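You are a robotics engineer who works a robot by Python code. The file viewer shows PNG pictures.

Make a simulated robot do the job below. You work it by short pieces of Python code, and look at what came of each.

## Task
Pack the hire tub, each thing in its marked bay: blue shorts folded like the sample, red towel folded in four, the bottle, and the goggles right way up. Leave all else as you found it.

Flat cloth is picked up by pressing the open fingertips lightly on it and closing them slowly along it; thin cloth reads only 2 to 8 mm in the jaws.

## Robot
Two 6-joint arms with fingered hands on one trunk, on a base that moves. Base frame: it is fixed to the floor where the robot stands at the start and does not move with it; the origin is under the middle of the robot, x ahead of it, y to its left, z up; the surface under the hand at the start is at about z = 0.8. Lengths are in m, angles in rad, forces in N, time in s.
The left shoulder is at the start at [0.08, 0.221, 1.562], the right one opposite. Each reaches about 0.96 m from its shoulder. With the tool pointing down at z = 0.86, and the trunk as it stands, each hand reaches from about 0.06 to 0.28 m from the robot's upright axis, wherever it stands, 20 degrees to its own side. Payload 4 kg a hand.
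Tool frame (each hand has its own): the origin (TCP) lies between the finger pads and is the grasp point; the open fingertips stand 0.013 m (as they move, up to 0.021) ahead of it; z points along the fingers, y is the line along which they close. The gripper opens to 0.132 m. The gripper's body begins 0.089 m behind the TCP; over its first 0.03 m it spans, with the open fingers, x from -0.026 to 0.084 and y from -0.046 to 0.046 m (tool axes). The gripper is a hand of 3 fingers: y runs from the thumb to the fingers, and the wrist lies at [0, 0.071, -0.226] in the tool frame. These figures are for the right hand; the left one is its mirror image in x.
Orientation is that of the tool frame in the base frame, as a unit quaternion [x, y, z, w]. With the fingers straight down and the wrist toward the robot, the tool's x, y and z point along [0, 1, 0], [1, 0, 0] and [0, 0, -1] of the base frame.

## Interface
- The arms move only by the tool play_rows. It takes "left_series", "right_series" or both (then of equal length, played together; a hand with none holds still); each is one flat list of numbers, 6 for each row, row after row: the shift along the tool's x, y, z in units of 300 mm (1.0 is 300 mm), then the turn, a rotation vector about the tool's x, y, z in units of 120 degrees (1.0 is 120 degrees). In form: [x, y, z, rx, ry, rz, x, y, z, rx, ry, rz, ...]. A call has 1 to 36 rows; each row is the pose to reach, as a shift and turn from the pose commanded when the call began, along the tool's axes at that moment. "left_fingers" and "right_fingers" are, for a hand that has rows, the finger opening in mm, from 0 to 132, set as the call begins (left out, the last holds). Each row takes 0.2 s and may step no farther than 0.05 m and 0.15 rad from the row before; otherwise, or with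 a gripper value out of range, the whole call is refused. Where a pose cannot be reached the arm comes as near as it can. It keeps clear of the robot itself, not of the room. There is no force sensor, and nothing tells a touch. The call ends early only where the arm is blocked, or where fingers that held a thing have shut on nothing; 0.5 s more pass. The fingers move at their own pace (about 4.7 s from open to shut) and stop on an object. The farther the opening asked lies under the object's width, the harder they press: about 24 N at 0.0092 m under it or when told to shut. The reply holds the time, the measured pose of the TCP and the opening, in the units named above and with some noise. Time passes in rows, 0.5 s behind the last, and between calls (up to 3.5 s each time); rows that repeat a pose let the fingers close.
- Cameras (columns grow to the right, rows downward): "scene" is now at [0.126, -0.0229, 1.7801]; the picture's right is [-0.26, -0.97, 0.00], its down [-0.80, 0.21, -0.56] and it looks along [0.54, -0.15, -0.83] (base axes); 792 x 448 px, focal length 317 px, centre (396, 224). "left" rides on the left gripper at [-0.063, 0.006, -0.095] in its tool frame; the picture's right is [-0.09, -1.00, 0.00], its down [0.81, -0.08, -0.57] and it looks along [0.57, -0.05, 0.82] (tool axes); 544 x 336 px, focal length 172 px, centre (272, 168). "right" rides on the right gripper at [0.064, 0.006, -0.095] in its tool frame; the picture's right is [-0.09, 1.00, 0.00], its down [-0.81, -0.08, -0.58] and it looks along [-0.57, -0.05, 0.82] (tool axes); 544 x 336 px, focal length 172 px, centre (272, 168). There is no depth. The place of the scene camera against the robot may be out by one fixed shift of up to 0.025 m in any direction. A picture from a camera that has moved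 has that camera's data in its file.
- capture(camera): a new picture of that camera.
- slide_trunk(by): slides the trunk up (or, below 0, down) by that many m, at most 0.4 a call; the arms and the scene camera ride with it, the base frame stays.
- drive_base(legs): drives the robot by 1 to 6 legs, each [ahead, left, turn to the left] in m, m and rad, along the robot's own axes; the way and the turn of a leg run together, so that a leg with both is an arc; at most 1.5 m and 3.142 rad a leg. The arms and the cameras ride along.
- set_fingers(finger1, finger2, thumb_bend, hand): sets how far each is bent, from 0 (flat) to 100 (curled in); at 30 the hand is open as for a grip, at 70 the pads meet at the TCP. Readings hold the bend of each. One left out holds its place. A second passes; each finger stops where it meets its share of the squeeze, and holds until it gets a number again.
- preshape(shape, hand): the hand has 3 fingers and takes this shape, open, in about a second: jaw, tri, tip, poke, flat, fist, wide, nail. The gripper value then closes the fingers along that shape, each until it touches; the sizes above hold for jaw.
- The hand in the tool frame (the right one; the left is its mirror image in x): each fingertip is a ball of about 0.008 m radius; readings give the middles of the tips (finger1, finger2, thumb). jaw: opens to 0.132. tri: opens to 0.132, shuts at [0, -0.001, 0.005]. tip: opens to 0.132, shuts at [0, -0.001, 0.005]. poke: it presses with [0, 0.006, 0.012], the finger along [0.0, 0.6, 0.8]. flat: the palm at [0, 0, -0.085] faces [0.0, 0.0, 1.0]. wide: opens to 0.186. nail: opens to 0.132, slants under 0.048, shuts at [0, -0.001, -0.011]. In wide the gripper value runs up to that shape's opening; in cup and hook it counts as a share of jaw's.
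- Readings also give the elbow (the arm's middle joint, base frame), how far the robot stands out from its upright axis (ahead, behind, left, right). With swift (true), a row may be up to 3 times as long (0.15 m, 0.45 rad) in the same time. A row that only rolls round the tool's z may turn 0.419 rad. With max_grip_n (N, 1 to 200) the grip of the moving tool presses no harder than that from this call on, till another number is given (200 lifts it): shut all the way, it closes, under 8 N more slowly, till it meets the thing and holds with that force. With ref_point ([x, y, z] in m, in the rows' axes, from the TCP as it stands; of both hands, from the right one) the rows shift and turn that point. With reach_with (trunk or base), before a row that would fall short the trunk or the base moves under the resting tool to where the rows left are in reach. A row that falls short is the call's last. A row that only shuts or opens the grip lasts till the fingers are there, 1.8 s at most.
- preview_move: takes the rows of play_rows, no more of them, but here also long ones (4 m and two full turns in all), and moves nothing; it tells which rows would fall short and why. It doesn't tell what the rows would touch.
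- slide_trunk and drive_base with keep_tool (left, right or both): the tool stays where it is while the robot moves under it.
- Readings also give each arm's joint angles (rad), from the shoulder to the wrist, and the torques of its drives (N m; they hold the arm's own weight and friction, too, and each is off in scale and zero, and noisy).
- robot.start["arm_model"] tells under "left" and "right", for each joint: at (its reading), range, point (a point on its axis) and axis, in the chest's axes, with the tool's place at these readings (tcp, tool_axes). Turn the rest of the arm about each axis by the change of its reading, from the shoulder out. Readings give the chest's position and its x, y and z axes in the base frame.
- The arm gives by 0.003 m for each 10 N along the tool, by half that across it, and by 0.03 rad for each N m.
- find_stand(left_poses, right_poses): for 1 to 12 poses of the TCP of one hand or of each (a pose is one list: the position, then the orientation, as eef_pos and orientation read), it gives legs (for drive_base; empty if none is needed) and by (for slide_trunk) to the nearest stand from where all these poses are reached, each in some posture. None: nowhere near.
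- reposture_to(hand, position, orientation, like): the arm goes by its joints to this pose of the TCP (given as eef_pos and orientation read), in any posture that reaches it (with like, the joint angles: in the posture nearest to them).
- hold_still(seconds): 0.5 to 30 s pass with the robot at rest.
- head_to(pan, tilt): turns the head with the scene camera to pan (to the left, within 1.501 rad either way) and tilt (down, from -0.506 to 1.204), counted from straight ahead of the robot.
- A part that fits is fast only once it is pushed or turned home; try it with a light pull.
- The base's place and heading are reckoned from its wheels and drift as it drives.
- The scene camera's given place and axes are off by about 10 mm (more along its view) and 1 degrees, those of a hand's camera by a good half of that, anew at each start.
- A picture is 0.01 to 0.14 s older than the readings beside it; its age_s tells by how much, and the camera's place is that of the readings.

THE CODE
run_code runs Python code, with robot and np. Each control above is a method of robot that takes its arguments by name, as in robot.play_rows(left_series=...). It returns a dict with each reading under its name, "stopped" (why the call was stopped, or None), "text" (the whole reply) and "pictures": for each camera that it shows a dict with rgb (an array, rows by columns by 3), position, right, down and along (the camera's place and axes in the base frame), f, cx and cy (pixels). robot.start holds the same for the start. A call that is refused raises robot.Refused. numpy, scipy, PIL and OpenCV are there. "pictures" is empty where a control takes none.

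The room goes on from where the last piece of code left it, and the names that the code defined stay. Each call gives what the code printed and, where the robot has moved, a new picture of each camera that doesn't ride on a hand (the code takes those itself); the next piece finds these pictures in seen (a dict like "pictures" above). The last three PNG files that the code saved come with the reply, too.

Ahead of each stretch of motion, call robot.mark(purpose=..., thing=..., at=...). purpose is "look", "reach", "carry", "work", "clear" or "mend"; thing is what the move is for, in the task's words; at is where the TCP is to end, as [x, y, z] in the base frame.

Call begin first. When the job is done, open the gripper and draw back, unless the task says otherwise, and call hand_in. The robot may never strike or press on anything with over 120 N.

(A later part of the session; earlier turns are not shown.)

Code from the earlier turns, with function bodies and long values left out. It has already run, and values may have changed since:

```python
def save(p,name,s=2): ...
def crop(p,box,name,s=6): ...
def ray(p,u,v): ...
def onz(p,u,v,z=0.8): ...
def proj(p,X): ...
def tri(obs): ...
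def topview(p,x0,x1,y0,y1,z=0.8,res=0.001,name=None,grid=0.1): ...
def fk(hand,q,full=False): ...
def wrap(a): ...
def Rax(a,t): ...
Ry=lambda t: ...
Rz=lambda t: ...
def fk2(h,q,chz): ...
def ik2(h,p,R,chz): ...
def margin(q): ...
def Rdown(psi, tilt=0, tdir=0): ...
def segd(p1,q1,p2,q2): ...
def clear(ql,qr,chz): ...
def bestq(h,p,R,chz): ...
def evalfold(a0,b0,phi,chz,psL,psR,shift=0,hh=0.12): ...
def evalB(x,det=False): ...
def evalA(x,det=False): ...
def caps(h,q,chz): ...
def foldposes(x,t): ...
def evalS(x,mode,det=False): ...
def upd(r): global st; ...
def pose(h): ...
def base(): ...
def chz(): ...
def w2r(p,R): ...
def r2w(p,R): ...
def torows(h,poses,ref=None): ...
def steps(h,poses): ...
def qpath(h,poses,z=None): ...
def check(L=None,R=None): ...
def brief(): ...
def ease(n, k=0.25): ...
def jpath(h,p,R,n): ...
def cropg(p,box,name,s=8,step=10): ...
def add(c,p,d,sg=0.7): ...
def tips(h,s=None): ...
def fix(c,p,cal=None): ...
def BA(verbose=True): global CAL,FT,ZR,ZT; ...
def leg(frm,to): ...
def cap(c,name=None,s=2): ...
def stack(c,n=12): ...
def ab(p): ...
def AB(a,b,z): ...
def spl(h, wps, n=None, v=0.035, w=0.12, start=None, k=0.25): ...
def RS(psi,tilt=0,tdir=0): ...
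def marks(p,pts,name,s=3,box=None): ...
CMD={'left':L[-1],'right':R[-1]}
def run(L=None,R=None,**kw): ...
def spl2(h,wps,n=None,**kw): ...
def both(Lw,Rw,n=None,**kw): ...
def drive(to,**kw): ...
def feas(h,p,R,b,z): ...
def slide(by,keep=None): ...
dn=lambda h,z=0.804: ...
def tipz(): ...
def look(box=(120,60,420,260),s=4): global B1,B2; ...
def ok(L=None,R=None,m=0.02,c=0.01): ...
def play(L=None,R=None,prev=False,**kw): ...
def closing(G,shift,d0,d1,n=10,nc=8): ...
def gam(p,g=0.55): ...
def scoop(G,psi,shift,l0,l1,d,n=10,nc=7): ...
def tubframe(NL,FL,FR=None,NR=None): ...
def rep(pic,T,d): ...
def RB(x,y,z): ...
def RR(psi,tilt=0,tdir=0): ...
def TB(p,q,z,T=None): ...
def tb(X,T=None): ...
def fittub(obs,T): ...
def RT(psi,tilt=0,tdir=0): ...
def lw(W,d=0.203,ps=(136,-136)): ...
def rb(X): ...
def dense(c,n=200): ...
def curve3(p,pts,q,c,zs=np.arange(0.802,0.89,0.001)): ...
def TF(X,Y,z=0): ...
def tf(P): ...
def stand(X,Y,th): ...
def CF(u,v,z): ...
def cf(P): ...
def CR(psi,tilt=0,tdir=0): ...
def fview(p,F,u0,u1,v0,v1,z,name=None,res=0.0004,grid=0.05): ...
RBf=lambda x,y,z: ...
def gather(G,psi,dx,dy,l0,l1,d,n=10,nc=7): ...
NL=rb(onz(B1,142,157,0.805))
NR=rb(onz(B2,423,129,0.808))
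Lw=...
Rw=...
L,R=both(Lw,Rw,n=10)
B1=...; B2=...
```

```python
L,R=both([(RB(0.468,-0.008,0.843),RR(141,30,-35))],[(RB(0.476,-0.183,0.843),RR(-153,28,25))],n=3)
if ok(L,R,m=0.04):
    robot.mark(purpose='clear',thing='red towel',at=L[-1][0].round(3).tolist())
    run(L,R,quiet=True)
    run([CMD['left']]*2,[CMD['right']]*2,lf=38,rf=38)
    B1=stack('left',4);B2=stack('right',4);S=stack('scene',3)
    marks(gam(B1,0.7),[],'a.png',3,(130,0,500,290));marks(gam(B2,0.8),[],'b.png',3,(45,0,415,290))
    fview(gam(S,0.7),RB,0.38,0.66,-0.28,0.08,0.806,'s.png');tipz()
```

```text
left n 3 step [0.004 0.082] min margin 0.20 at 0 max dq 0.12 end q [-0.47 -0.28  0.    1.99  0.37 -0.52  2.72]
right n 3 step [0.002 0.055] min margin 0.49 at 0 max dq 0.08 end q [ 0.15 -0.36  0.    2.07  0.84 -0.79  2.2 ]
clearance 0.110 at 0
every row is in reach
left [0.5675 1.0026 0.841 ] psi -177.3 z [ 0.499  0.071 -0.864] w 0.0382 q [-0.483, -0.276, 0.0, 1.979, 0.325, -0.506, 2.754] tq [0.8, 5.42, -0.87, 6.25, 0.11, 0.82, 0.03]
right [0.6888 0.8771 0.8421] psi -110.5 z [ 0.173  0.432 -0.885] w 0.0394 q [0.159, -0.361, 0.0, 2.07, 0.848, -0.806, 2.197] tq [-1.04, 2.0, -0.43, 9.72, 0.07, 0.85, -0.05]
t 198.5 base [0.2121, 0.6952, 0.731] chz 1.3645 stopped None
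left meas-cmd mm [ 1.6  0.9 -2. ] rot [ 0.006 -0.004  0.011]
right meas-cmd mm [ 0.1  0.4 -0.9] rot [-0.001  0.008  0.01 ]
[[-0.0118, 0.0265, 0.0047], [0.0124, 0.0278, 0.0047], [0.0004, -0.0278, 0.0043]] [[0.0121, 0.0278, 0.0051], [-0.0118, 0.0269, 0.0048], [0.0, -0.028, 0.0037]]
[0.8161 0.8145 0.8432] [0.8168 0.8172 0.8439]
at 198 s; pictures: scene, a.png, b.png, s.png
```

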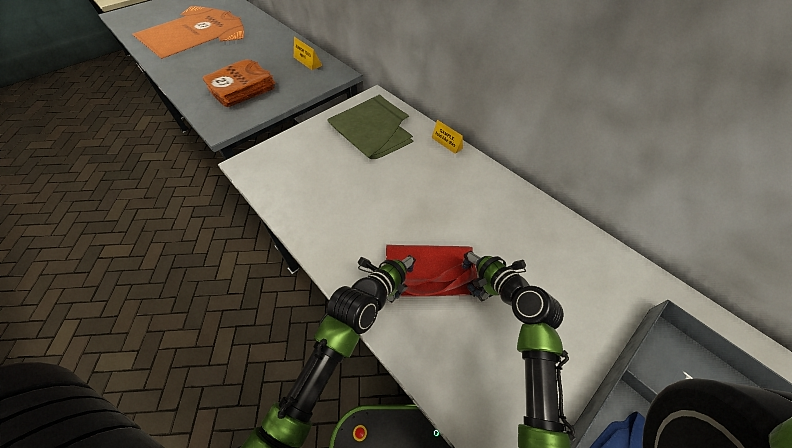

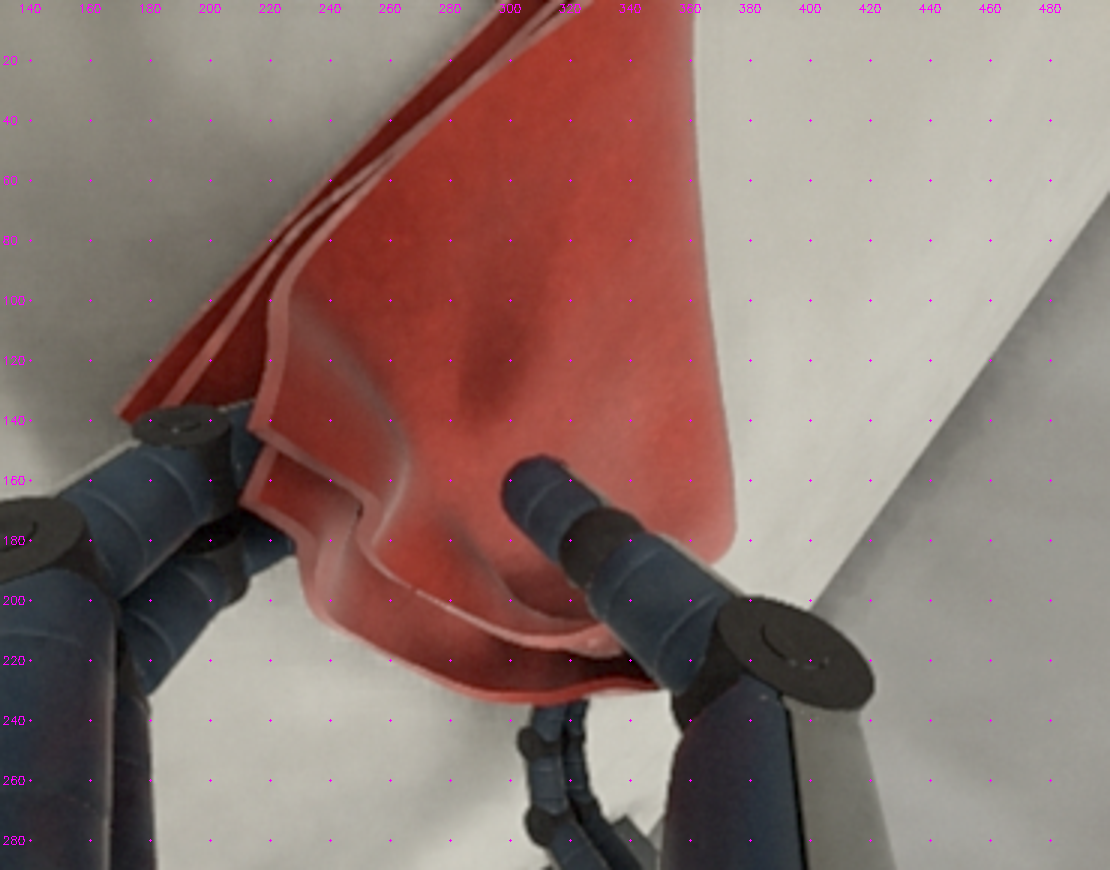

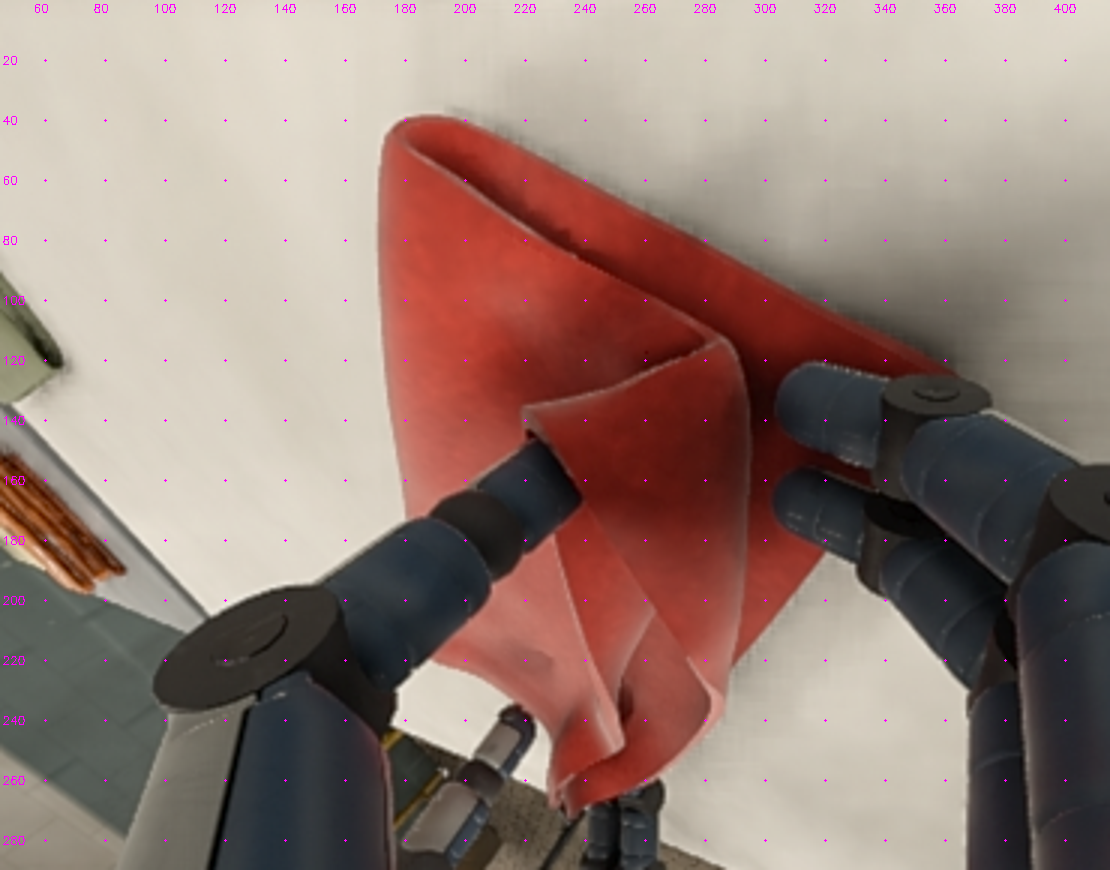

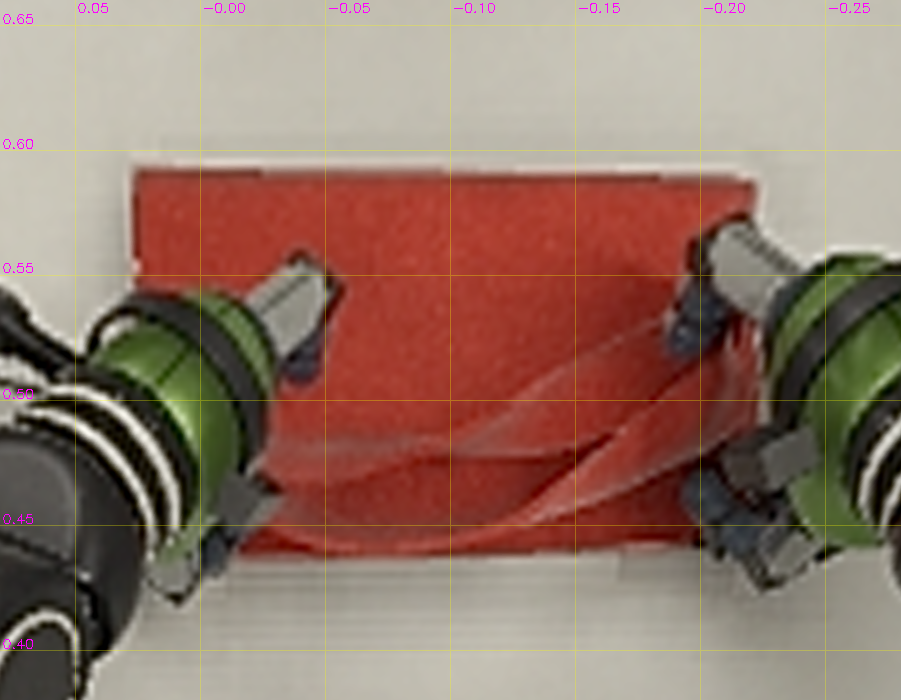

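```python
B2=stack('right',10);B1=stack('left',8);S=stack('scene',10)
cropg(gam(B2,0.7),(190,95,330,280),'b.png',6,10);cropg(gam(S,0.6),(385,235,500,305),'s.png',12,10);cropg(gam(B1,0.7),(200,130,390,260),'a.png',6,10)
print([rb(t).round(4) for t in tips('left')],[rb(t).round(4) for t in tips('right')])
```

```text
[array([0.4613, 0.0141, 0.8241]), array([ 0.4456, -0.0043,  0.8225]), array([ 0.49  , -0.0251,  0.8512])] [array([ 0.4622, -0.2039,  0.8248]), array([ 0.4518, -0.1824,  0.8252]), array([ 0.4998, -0.1706,  0.8519])]
at 198 s; pictures: b.png, s.png, a.png
```

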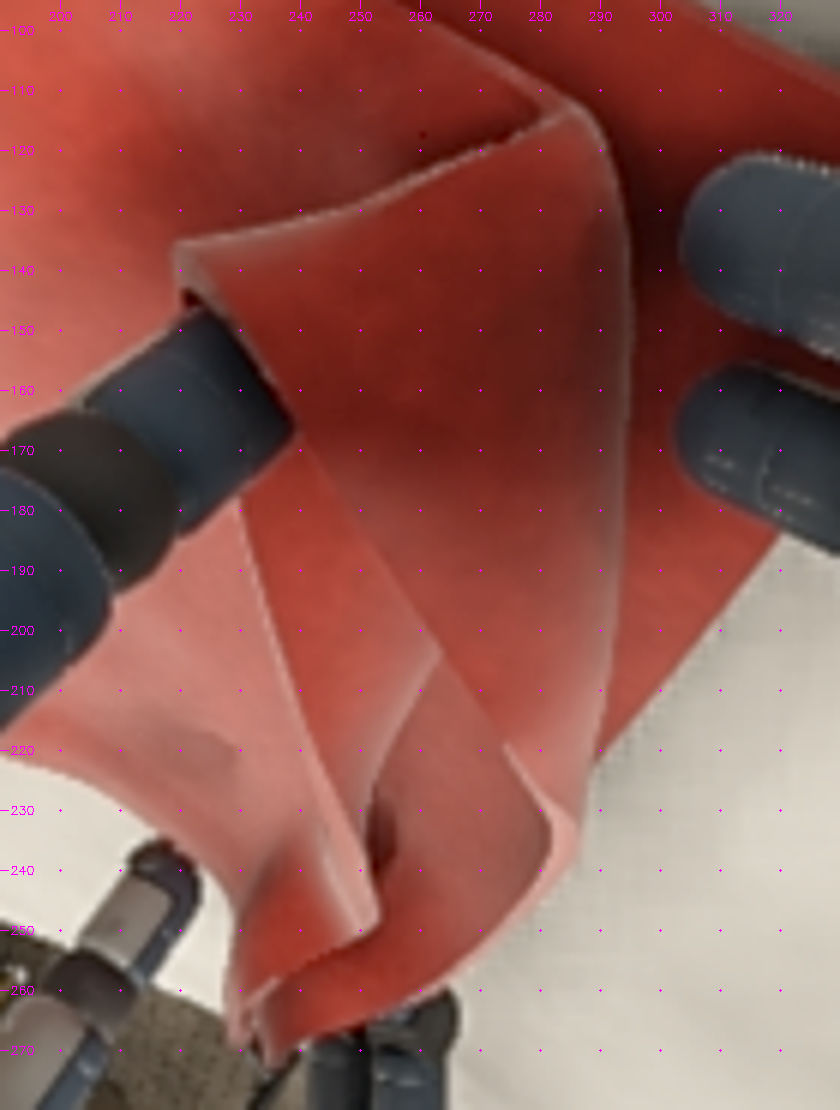

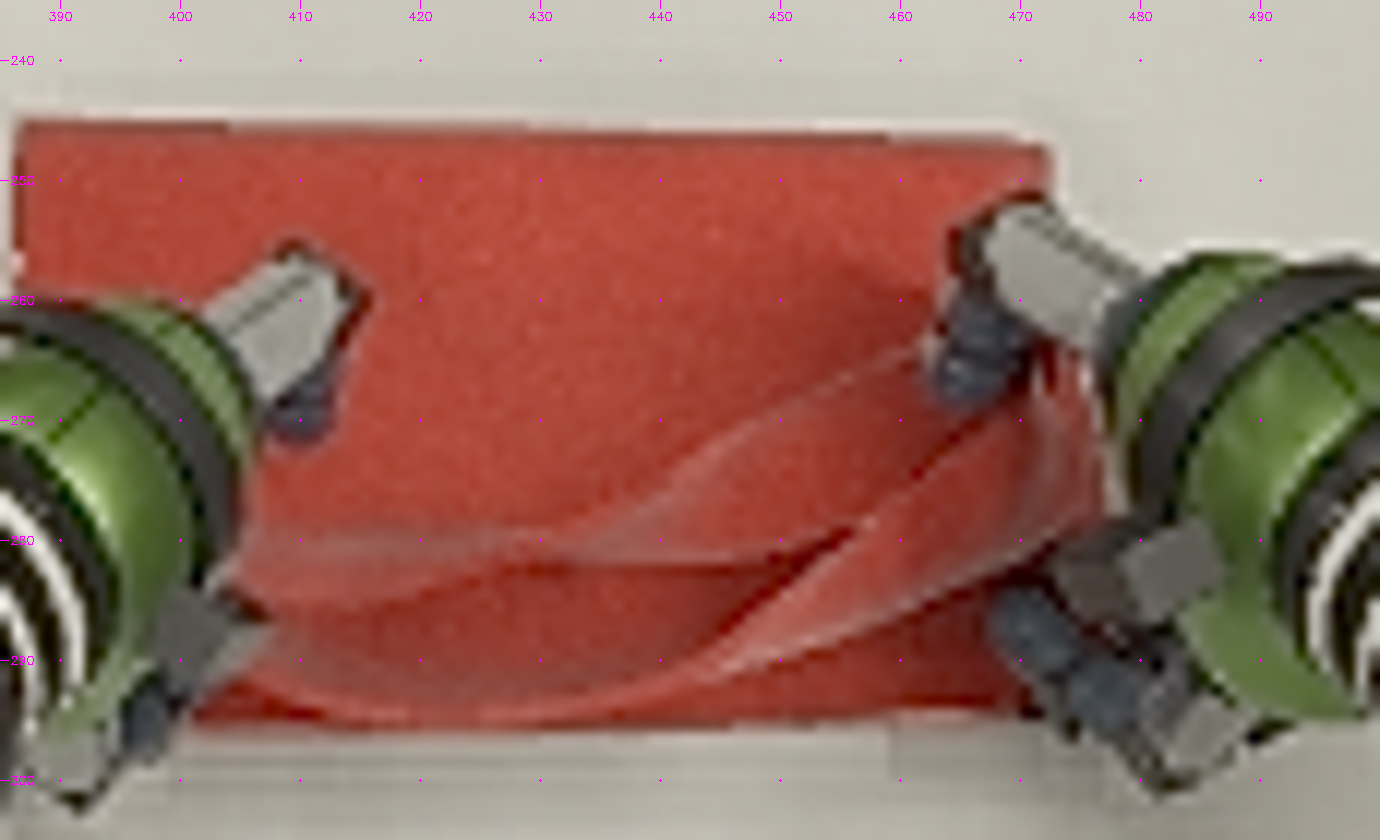

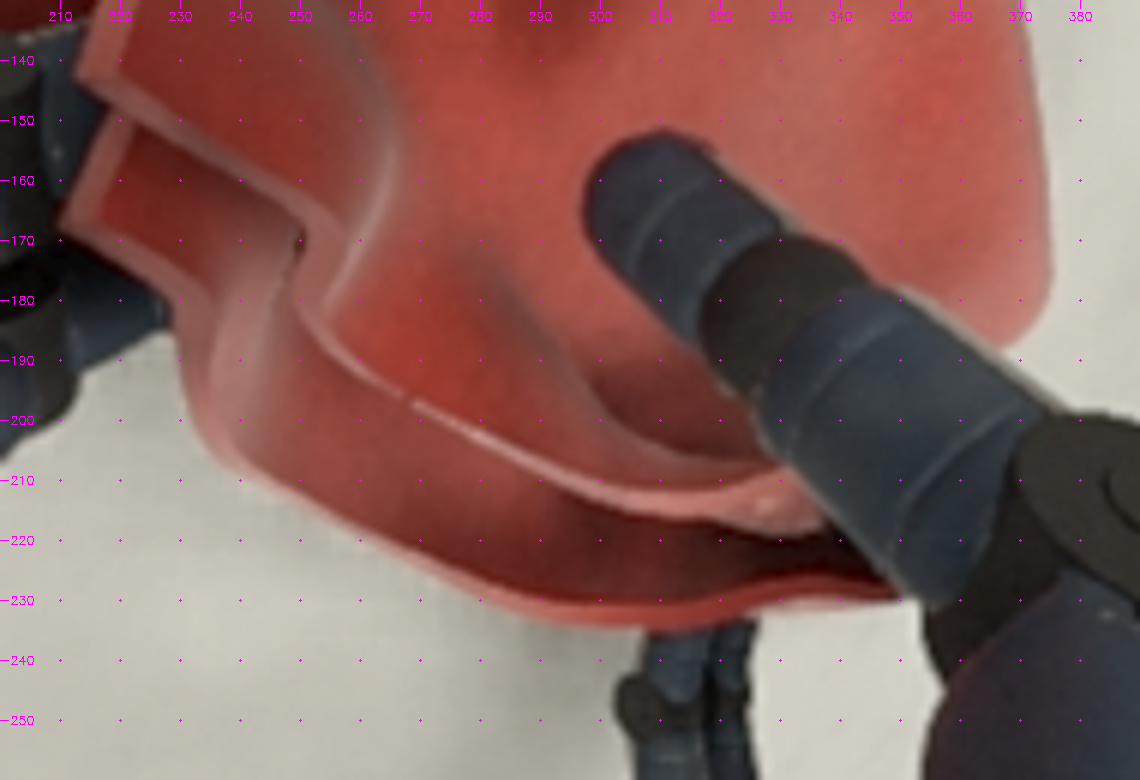

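```python
Lw=[(RB(0.446,0.0,0.842),RR(138,22,-38)),(RB(0.42,0.009,0.840),RR(134,13,-42)),(RB(0.388,0.018,0.840),RR(130,8,-45))]
Rw=[(RB(0.452,-0.184,0.845),RR(-153,20,25)),(RB(0.425,-0.185,0.838),RR(-153,9,25)),(RB(0.386,-0.186,0.836),RR(-153,6,25))]
L1,R1=both(Lw,Rw,n=10)
L2=spl('left',[(RB(0.395,0.03,0.87),RR(129,8,-45)),(RB(0.45,0.04,0.915),RR(132,8,-45))],n=5,start=L1[-1]);R2=spl('right',[(RB(0.395,-0.195,0.87),RR(-152,6,25)),(RB(0.45,-0.21,0.915),RR(-150,6,25))],n=5,start=R1[-1])
L,R=L1+L2,R1+R2
if ok(L,R,m=0.04):
    robot.mark(purpose='work',thing='red towel',at=R1[-1][0].round(3).tolist())
    run(L1,R1)
    B1=stack('left',4);B2=stack('right',4);S=stack('scene',4)
    marks(gam(B1,0.7),[],'a.png',3,(170,0,540,290));marks(gam(B2,0.8),[],'b.png',3,(5,0,375,290))
    fview(gam(S,0.7),RB,0.36,0.64,-0.28,0.08,0.806,'s.png');tipz()
```

```text
left n 15 step [0.026 0.051] min margin 0.26 at 6 max dq 0.07 end q [-0.34 -0.09  0.    2.19  0.37 -1.35  2.7 ]
right n 15 step [0.027 0.054] min margin 0.24 at 12 max dq 0.09 end q [ 0.12 -0.16  0.    2.28  0.44 -1.43  2.59]
clearance 0.116 at 0
every row is in reach
left [0.4908 0.968  0.8374] psi 172.5 z [ 0.138 -0.001 -0.99 ] w 0.0382 q [-0.503, -0.276, 0.0, 2.128, 0.293, -1.063, 2.735] tq [0.51, 4.42, -0.72, 6.29, 0.27, 0.45, 0.07]
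right [0.6242 0.814  0.8356] psi -110.8 z [ 0.037  0.093 -0.995] w 0.0392 q [0.045, -0.424, 0.0, 2.241, 0.403, -1.121, 2.578] tq [-1.98, -0.06, -0.17, 9.73, -0.14, 0.77, 0.02]
t 200.9 base [0.2121, 0.6952, 0.731] chz 1.3645 stopped None
left meas-cmd mm [ 1.8  0.4 -2.6] rot [0.005 0.001 0.012]
right meas-cmd mm [ 0.5 -0.4 -0.4] rot [-0.004  0.003  0.006]
[[-0.0118, 0.0265, 0.0047], [0.0124, 0.0278, 0.0047], [0.0004, -0.0278, 0.0043]] [[0.0121, 0.0278, 0.0051], [-0.0118, 0.0269, 0.0048], [0.0, -0.028, 0.0037]]
[0.8213 0.8207 0.829 ] [0.8198 0.8201 0.8267]
at 201 s; pictures: scene, a.png, b.png, s.png
```

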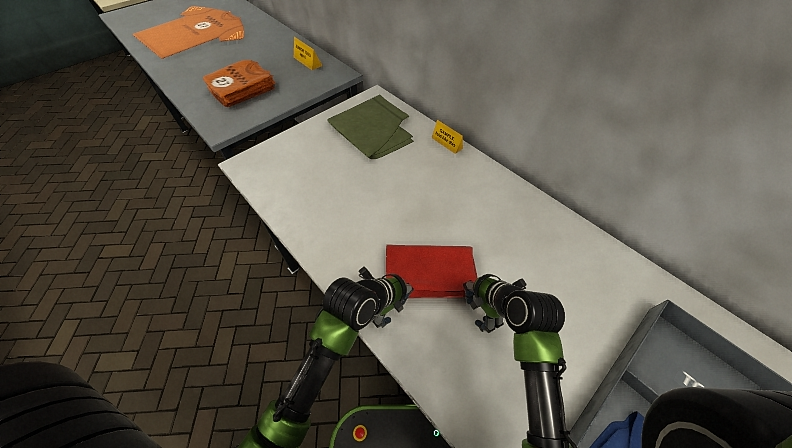

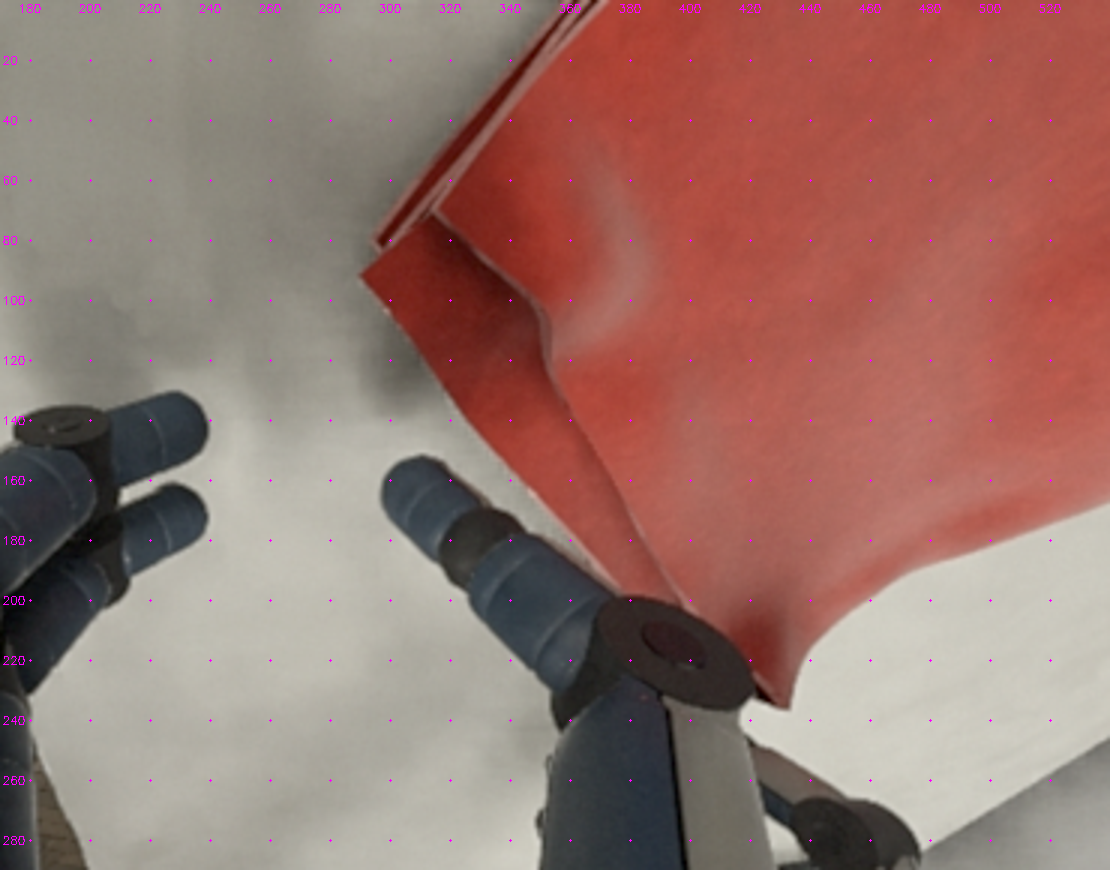

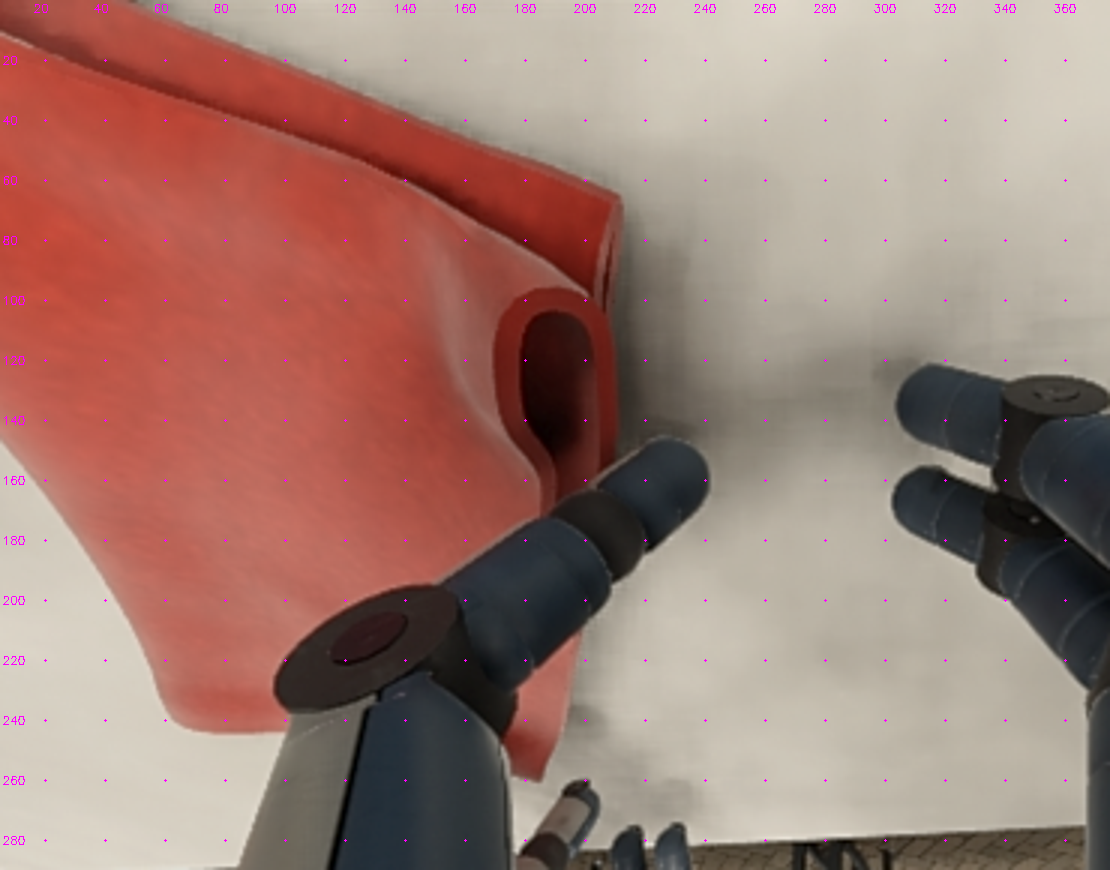

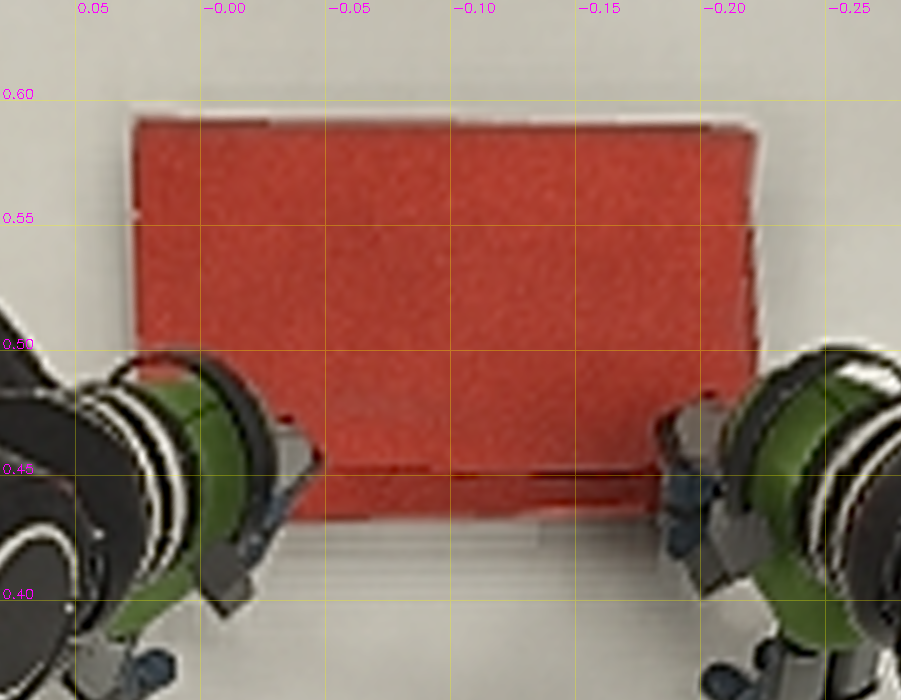

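```python
pl,pr=142,-152;hs=0.031
def attip(xt,yc,psi): return (xt+hs*np.cos(np.radians(psi)),yc)
xl,yl=attip(0.601,-0.020,pl);xr,yr=attip(0.599,-0.156,pr)
Lw=[(RB(0.40,0.016,0.868),RR(131,7,-45)),(RB(0.48,0.0,0.89),RR(136,0,0)),(RB(xl,yl,0.856),RR(pl,9,pl))]
Rw=[(RB(0.398,-0.186,0.868),RR(-153,5,25)),(RB(0.48,-0.172,0.89),RR(-152,0,0)),(RB(xr,yr,0.856),RR(pr,9,pr))]
L,R=both(Lw,Rw)
if ok(L,R,m=0.03):
    robot.mark(purpose='reach',thing='red towel',at=L[-1][0].round(3).tolist())
    run(L,R,lf=44,rf=44)
    B1=stack('left',4);B2=stack('right',4);S=stack('scene',4)
    marks(gam(B1,0.7),dn('left'),'a.png',3,(30,30,430,310));marks(gam(B2,0.8),dn('right'),'b.png',3,(115,30,515,310))
    fview(gam(S,0.7),RB,0.38,0.66,-0.28,0.08,0.806,'s.png');tipz()
    print([rb(t).round(4) for t in tips('left')],[rb(t).round(4) for t in tips('right')])
```

```text
left n 8 step [0.035 0.058] min margin 0.08 at 7 max dq 0.16 end q [-0.44  0.39  0.    1.46  0.12 -1.32  2.92]
right n 8 step [0.036 0.051] min margin 0.22 at 6 max dq 0.15 end q [-0.1   0.25  0.    1.67  0.2  -1.41  2.78]
clearance 0.012 at 7
every row is in reach
left [0.6563 1.0673 0.8542] psi -175.3 z [-0.153 -0.008 -0.988] w 0.0434 q [-0.445, 0.391, 0.0, 1.457, 0.106, -1.312, 2.932] tq [1.01, 16.09, -1.0, 5.59, 0.15, 0.43, -0.02]
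right [0.7413 0.961  0.8542] psi -109.3 z [-0.061 -0.155 -0.986] w 0.0444 q [-0.099, 0.243, 0.0, 1.672, 0.206, -1.422, 2.766] tq [-0.65, 13.42, -0.76, 7.83, -0.15, 0.73, -0.11]
t 203.2 base [0.2121, 0.6952, 0.731] chz 1.3646 stopped None
left meas-cmd mm [ 1.6  2.1 -1.8] rot [ 0.005 -0.002  0.013]
right meas-cmd mm [-0.5  0.3 -1.8] rot [-0.008  0.009  0.014]
[[-0.012, 0.0291, 0.0046], [0.0122, 0.0299, 0.0049], [-0.0001, -0.0306, 0.0042]] [[0.0117, 0.0299, 0.0049], [-0.0119, 0.03, 0.0047], [0.0001, -0.0306, 0.0037]]
[0.8462 0.8459 0.8374] [0.8463 0.8466 0.8374]
[array([0.563 , 0.0079, 0.8542]), array([ 0.5476, -0.0109,  0.8539]), array([ 0.6028, -0.0373,  0.8454])] [array([ 0.5505, -0.1803,  0.8543]), array([ 0.5391, -0.1596,  0.8546]), array([ 0.5974, -0.1412,  0.8454])]
at 203 s; pictures: scene, a.png, b.png, s.png
```

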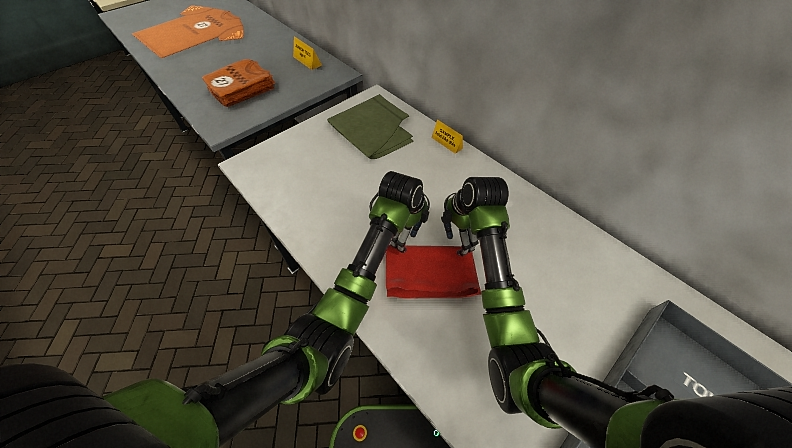

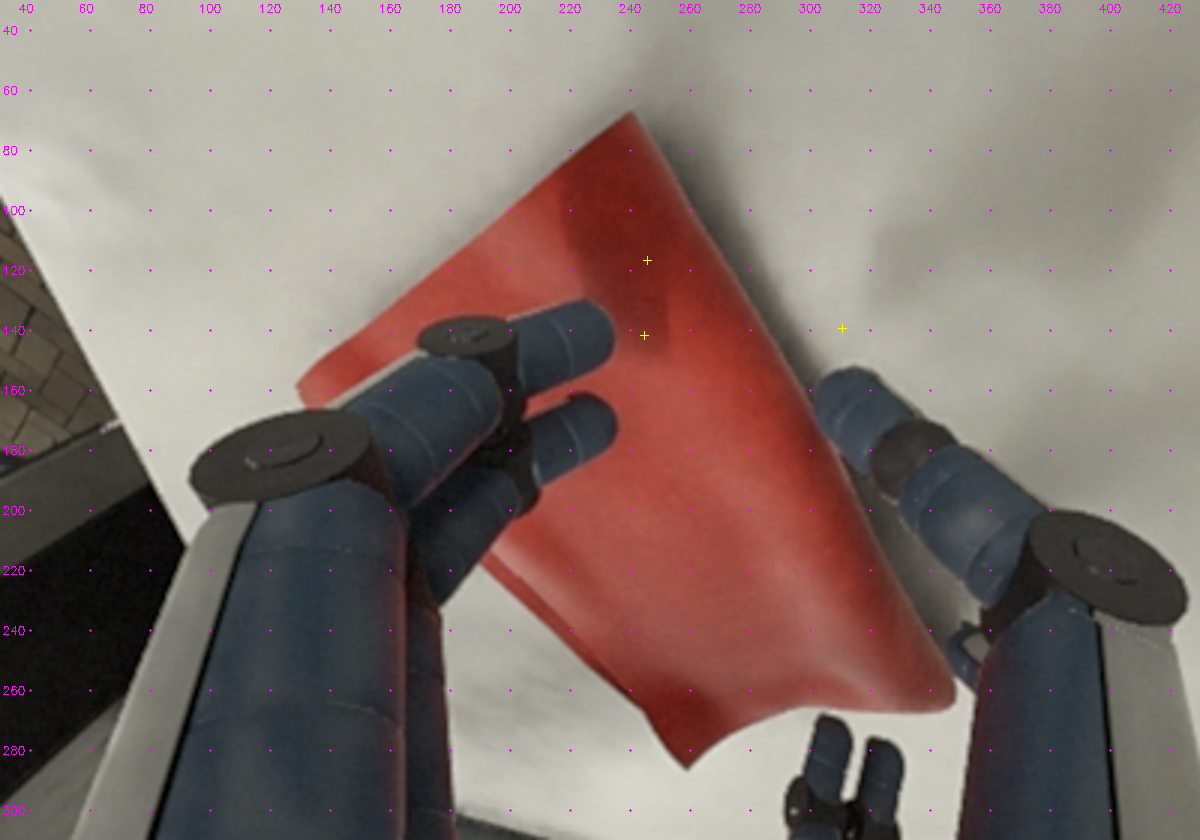

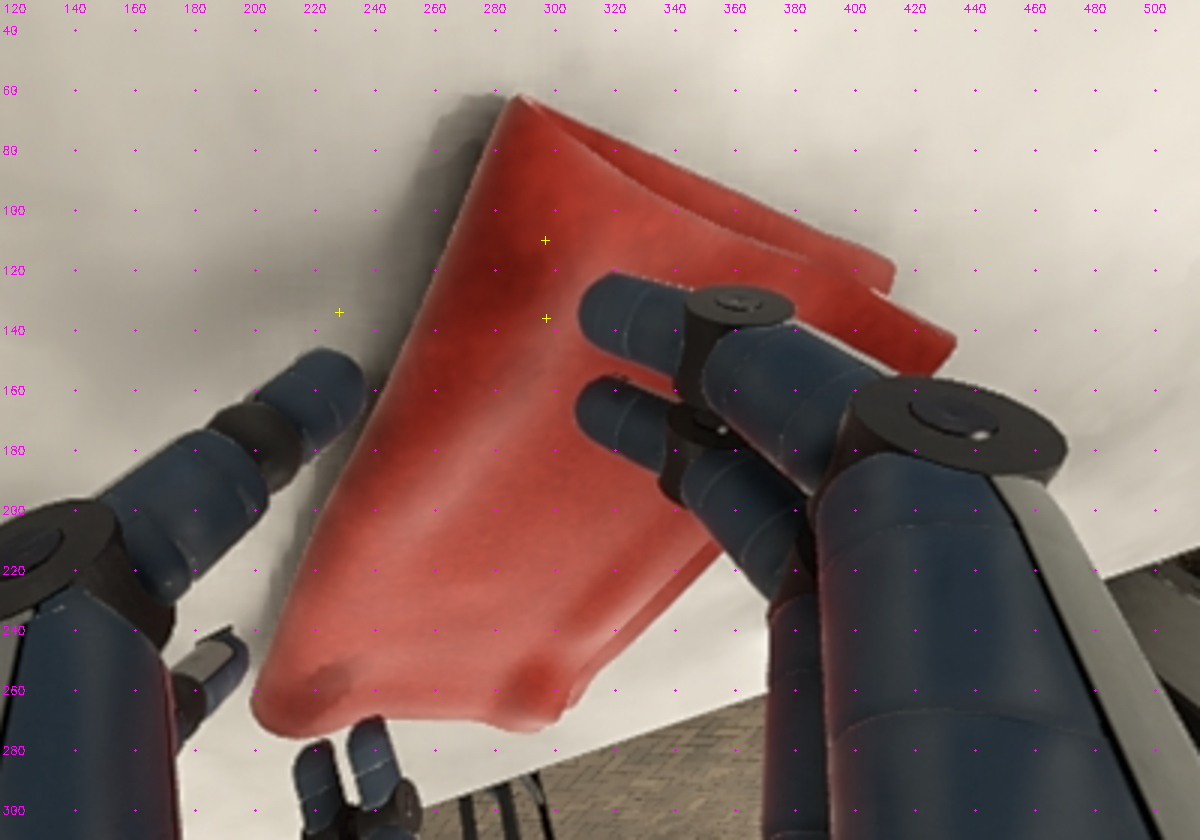

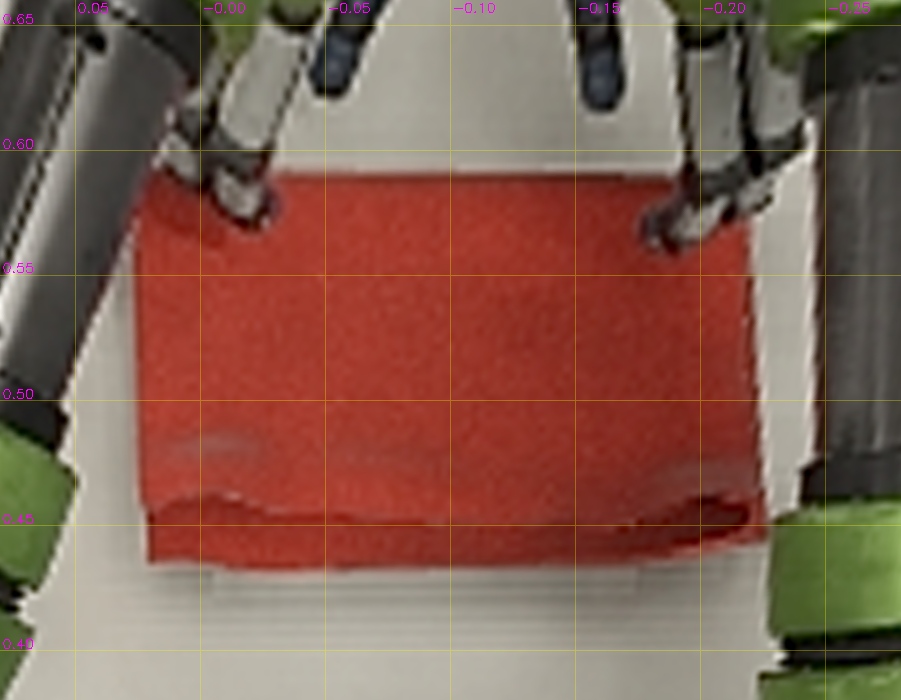

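```python
print([rb(onz(B1,u,v,0.812)).round(3) for u,v in [(241,67),(285,138),(335,230)]],[rb(onz(B2,u,v,0.812)).round(3) for u,v in [(284,64),(255,133),(222,203)]])
GL=(RB(xl-0.002,-0.013,0.8190),RR(pl,9,pl));GR=(RB(xr,-0.158,0.8192),RR(pr,9,pr))
L,R=both([(RB(xl-0.002,-0.013,0.838),GL[1]),GL],[(RB(xr,-0.158,0.838),GR[1]),GR],n=5)
if ok(L,R,m=0.03):
    robot.mark(purpose='reach',thing='red towel',at=L[-1][0].round(3).tolist())
    run(L,R);tipz()
    B1=stack('left',4);B2=stack('right',4)
    marks(gam(B1,0.7),dn('left'),'a.png',4,(110,40,410,260));marks(gam(B2,0.8),dn('right'),'b.png',4,(135,40,435,260))
    print([rb(t).round(4) for t in tips('left')],[rb(t).round(4) for t in tips('right')])
```

```text
[array([0.585, 0.039, 0.812]), array([ 0.586, -0.023,  0.812]), array([ 0.58 , -0.151,  0.812])] [array([ 0.577, -0.205,  0.812]), array([ 0.578, -0.153,  0.812]), array([ 0.584, -0.07 ,  0.812])]
left n 5 step [0.009 0.014] min margin 0.09 at 0 max dq 0.02 end q [-0.43  0.37  0.    1.39  0.13 -1.23  2.89]
right n 5 step [0.009 0.018] min margin 0.23 at 0 max dq 0.03 end q [-0.1   0.23  0.    1.59  0.2  -1.31  2.75]
clearance 0.016 at 0
every row is in reach
left [0.6504 1.0714 0.8198] psi -175.3 z [-0.156 -0.008 -0.988] w 0.044 q [-0.435, 0.37, 0.0, 1.386, 0.115, -1.225, 2.909] tq [0.14, 12.88, -0.92, 2.94, 0.36, 0.13, 0.12]
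right [0.7426 0.9601 0.8202] psi -109.4 z [-0.061 -0.155 -0.986] w 0.0449 q [-0.096, 0.229, 0.0, 1.588, 0.209, -1.328, 2.744] tq [-1.5, 10.35, -0.71, 6.82, -0.01, 0.52, 0.03]
t 204.6 base [0.2121, 0.6952, 0.731] chz 1.3648 stopped None
left meas-cmd mm [1.8 2.3 0.8] rot [0.005 0.    0.013]
right meas-cmd mm [-0.6  0.9  1. ] rot [-0.008  0.009  0.012]
[[-0.012, 0.0291, 0.0046], [0.0122, 0.0299, 0.0049], [-0.0001, -0.0306, 0.0042]] [[0.0117, 0.0299, 0.0049], [-0.0119, 0.03, 0.0047], [0.0001, -0.0306, 0.0037]]
[0.8119 0.8116 0.8029] [0.8123 0.8126 0.8034]
[array([0.5613, 0.0149, 0.8199]), array([ 0.546 , -0.0039,  0.8196]), array([ 0.6011, -0.0303,  0.8109])] [array([ 0.5508, -0.1818,  0.8203]), array([ 0.5395, -0.1611,  0.8206]), array([ 0.5978, -0.1428,  0.8114])]
at 205 s; pictures: scene, a.png, b.png
```

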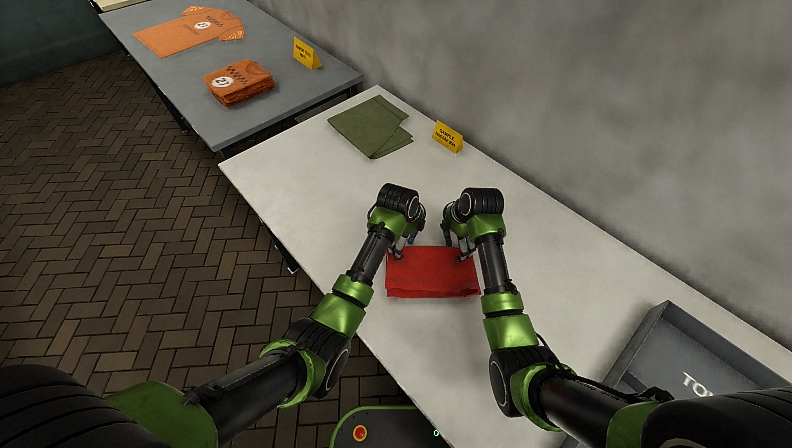

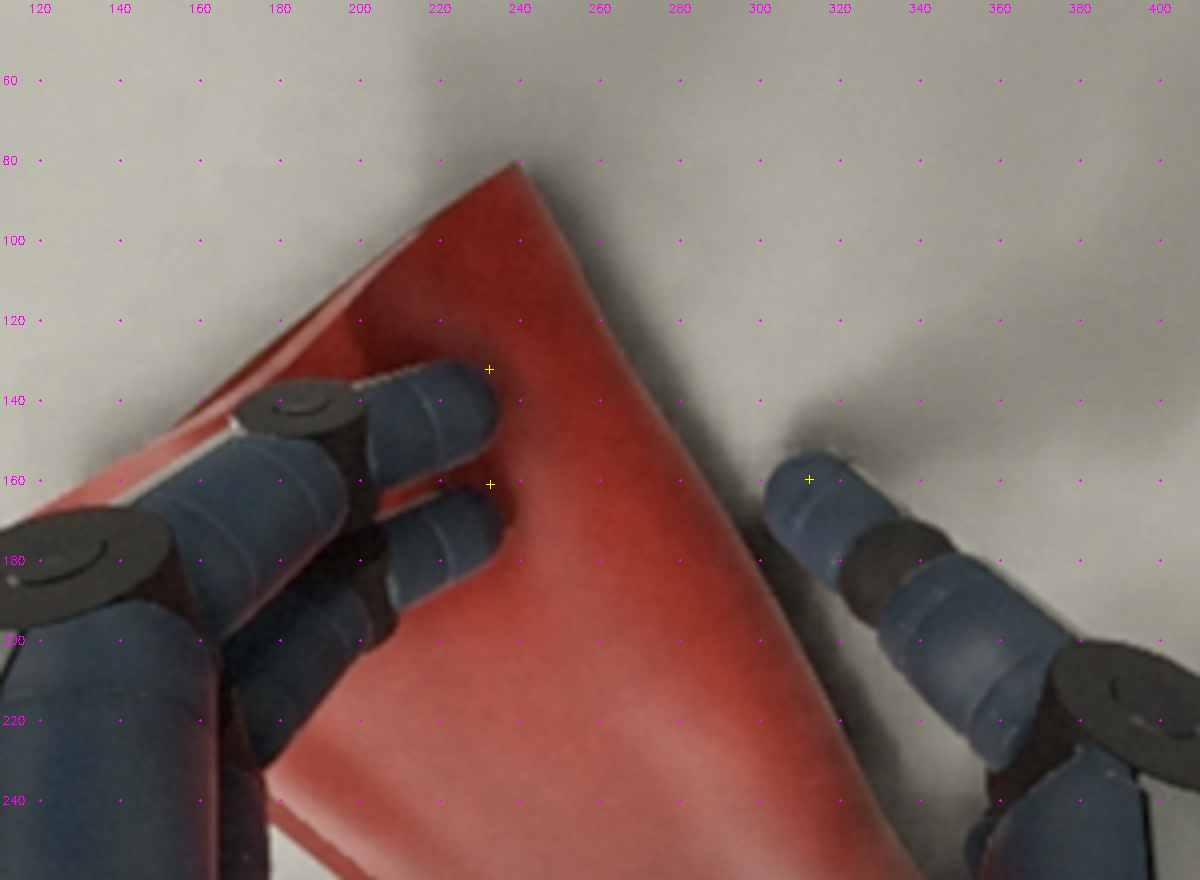

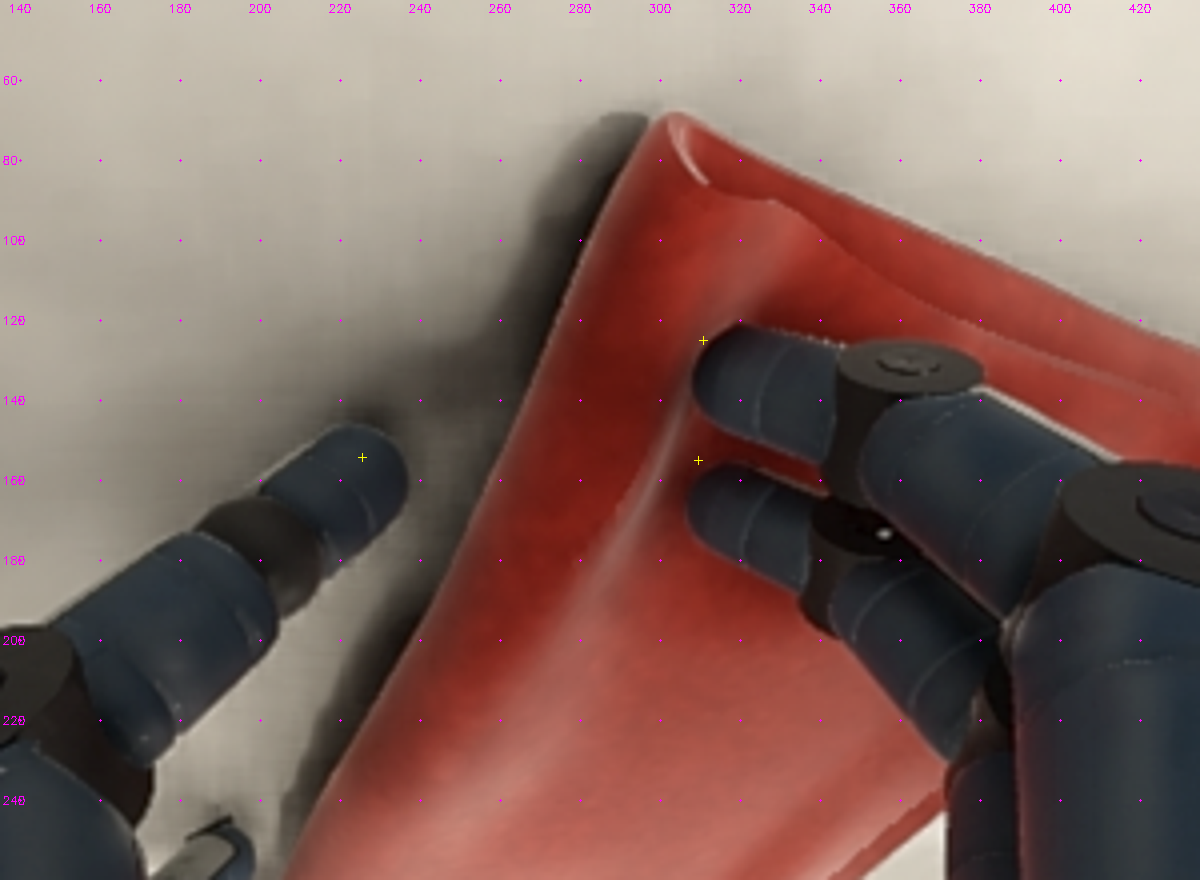

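```python
def scoop2(G,psi,shift,l0,l1,d,n=10,nc=7):
    a=np.radians(psi);return gather(G,psi,shift*np.cos(a),shift*np.sin(a),l0,l1,d,n,nc)
L=scoop2(CMD['left'],pl,0.014,9,18,0.0010,n=9);R=scoop2(CMD['right'],pr,0.017,9,18,0.0012,n=9)
if ok(L,R,m=0.02):
    robot.mark(purpose='reach',thing='red towel',at=L[-1][0].round(3).tolist())
    run(L,R,lf=0,rf=0);tipz()
    B1=stack('left',4);B2=stack('right',4);S=stack('scene',3)
    marks(gam(B1,0.7),[],'a.png',4,(110,40,410,260));marks(gam(B2,0.8),[],'b.png',4,(135,40,435,260))
    fview(gam(S,0.7),RB,0.38,0.66,-0.28,0.08,0.806,'s.png')
```

```text
left n 9 step [0.006 0.031] min margin 0.09 at 6 max dq 0.02 end q [-0.44  0.43  0.    1.29  0.09 -1.35  2.91]
right n 9 step [0.005 0.031] min margin 0.23 at 6 max dq 0.02 end q [-0.12  0.28  0.    1.52  0.14 -1.44  2.78]
clearance 0.015 at 6
every row is in reach
left [0.6371 1.0689 0.8201] psi -175.6 z [-0.31  -0.02  -0.951] w 0.0091 q [-0.445, 0.44, 0.0, 1.286, 0.079, -1.351, 2.925] tq [2.49, 12.29, -0.81, 2.82, -0.71, 0.29, -0.3]
right [0.7361 0.9448 0.8208] psi -109.3 z [-0.11  -0.292 -0.95 ] w 0.011 q [-0.113, 0.278, 0.0, 1.529, 0.147, -1.456, 2.768] tq [0.03, 9.77, -1.19, 6.57, -0.93, 0.76, -0.37]
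t 207.0 base [0.2121, 0.6952, 0.731] chz 1.3646 stopped None
left meas-cmd mm [2.5 0.7 2.1] rot [0.003 0.002 0.008]
right meas-cmd mm [-1.2  1.6  2.8] rot [-0.     0.008  0.012]
[[-0.0117, 0.0103, 0.0039], [0.012, 0.012, 0.0043], [-0.0003, -0.0103, 0.0018]] [[0.0121, 0.0106, 0.005], [-0.0118, 0.0108, 0.005], [-0.0005, -0.0146, 0.0044]]
[0.8116 0.8117 0.8072] [0.8113 0.8115 0.8041]
at 207 s; pictures: scene, a.png, b.png, s.png
```

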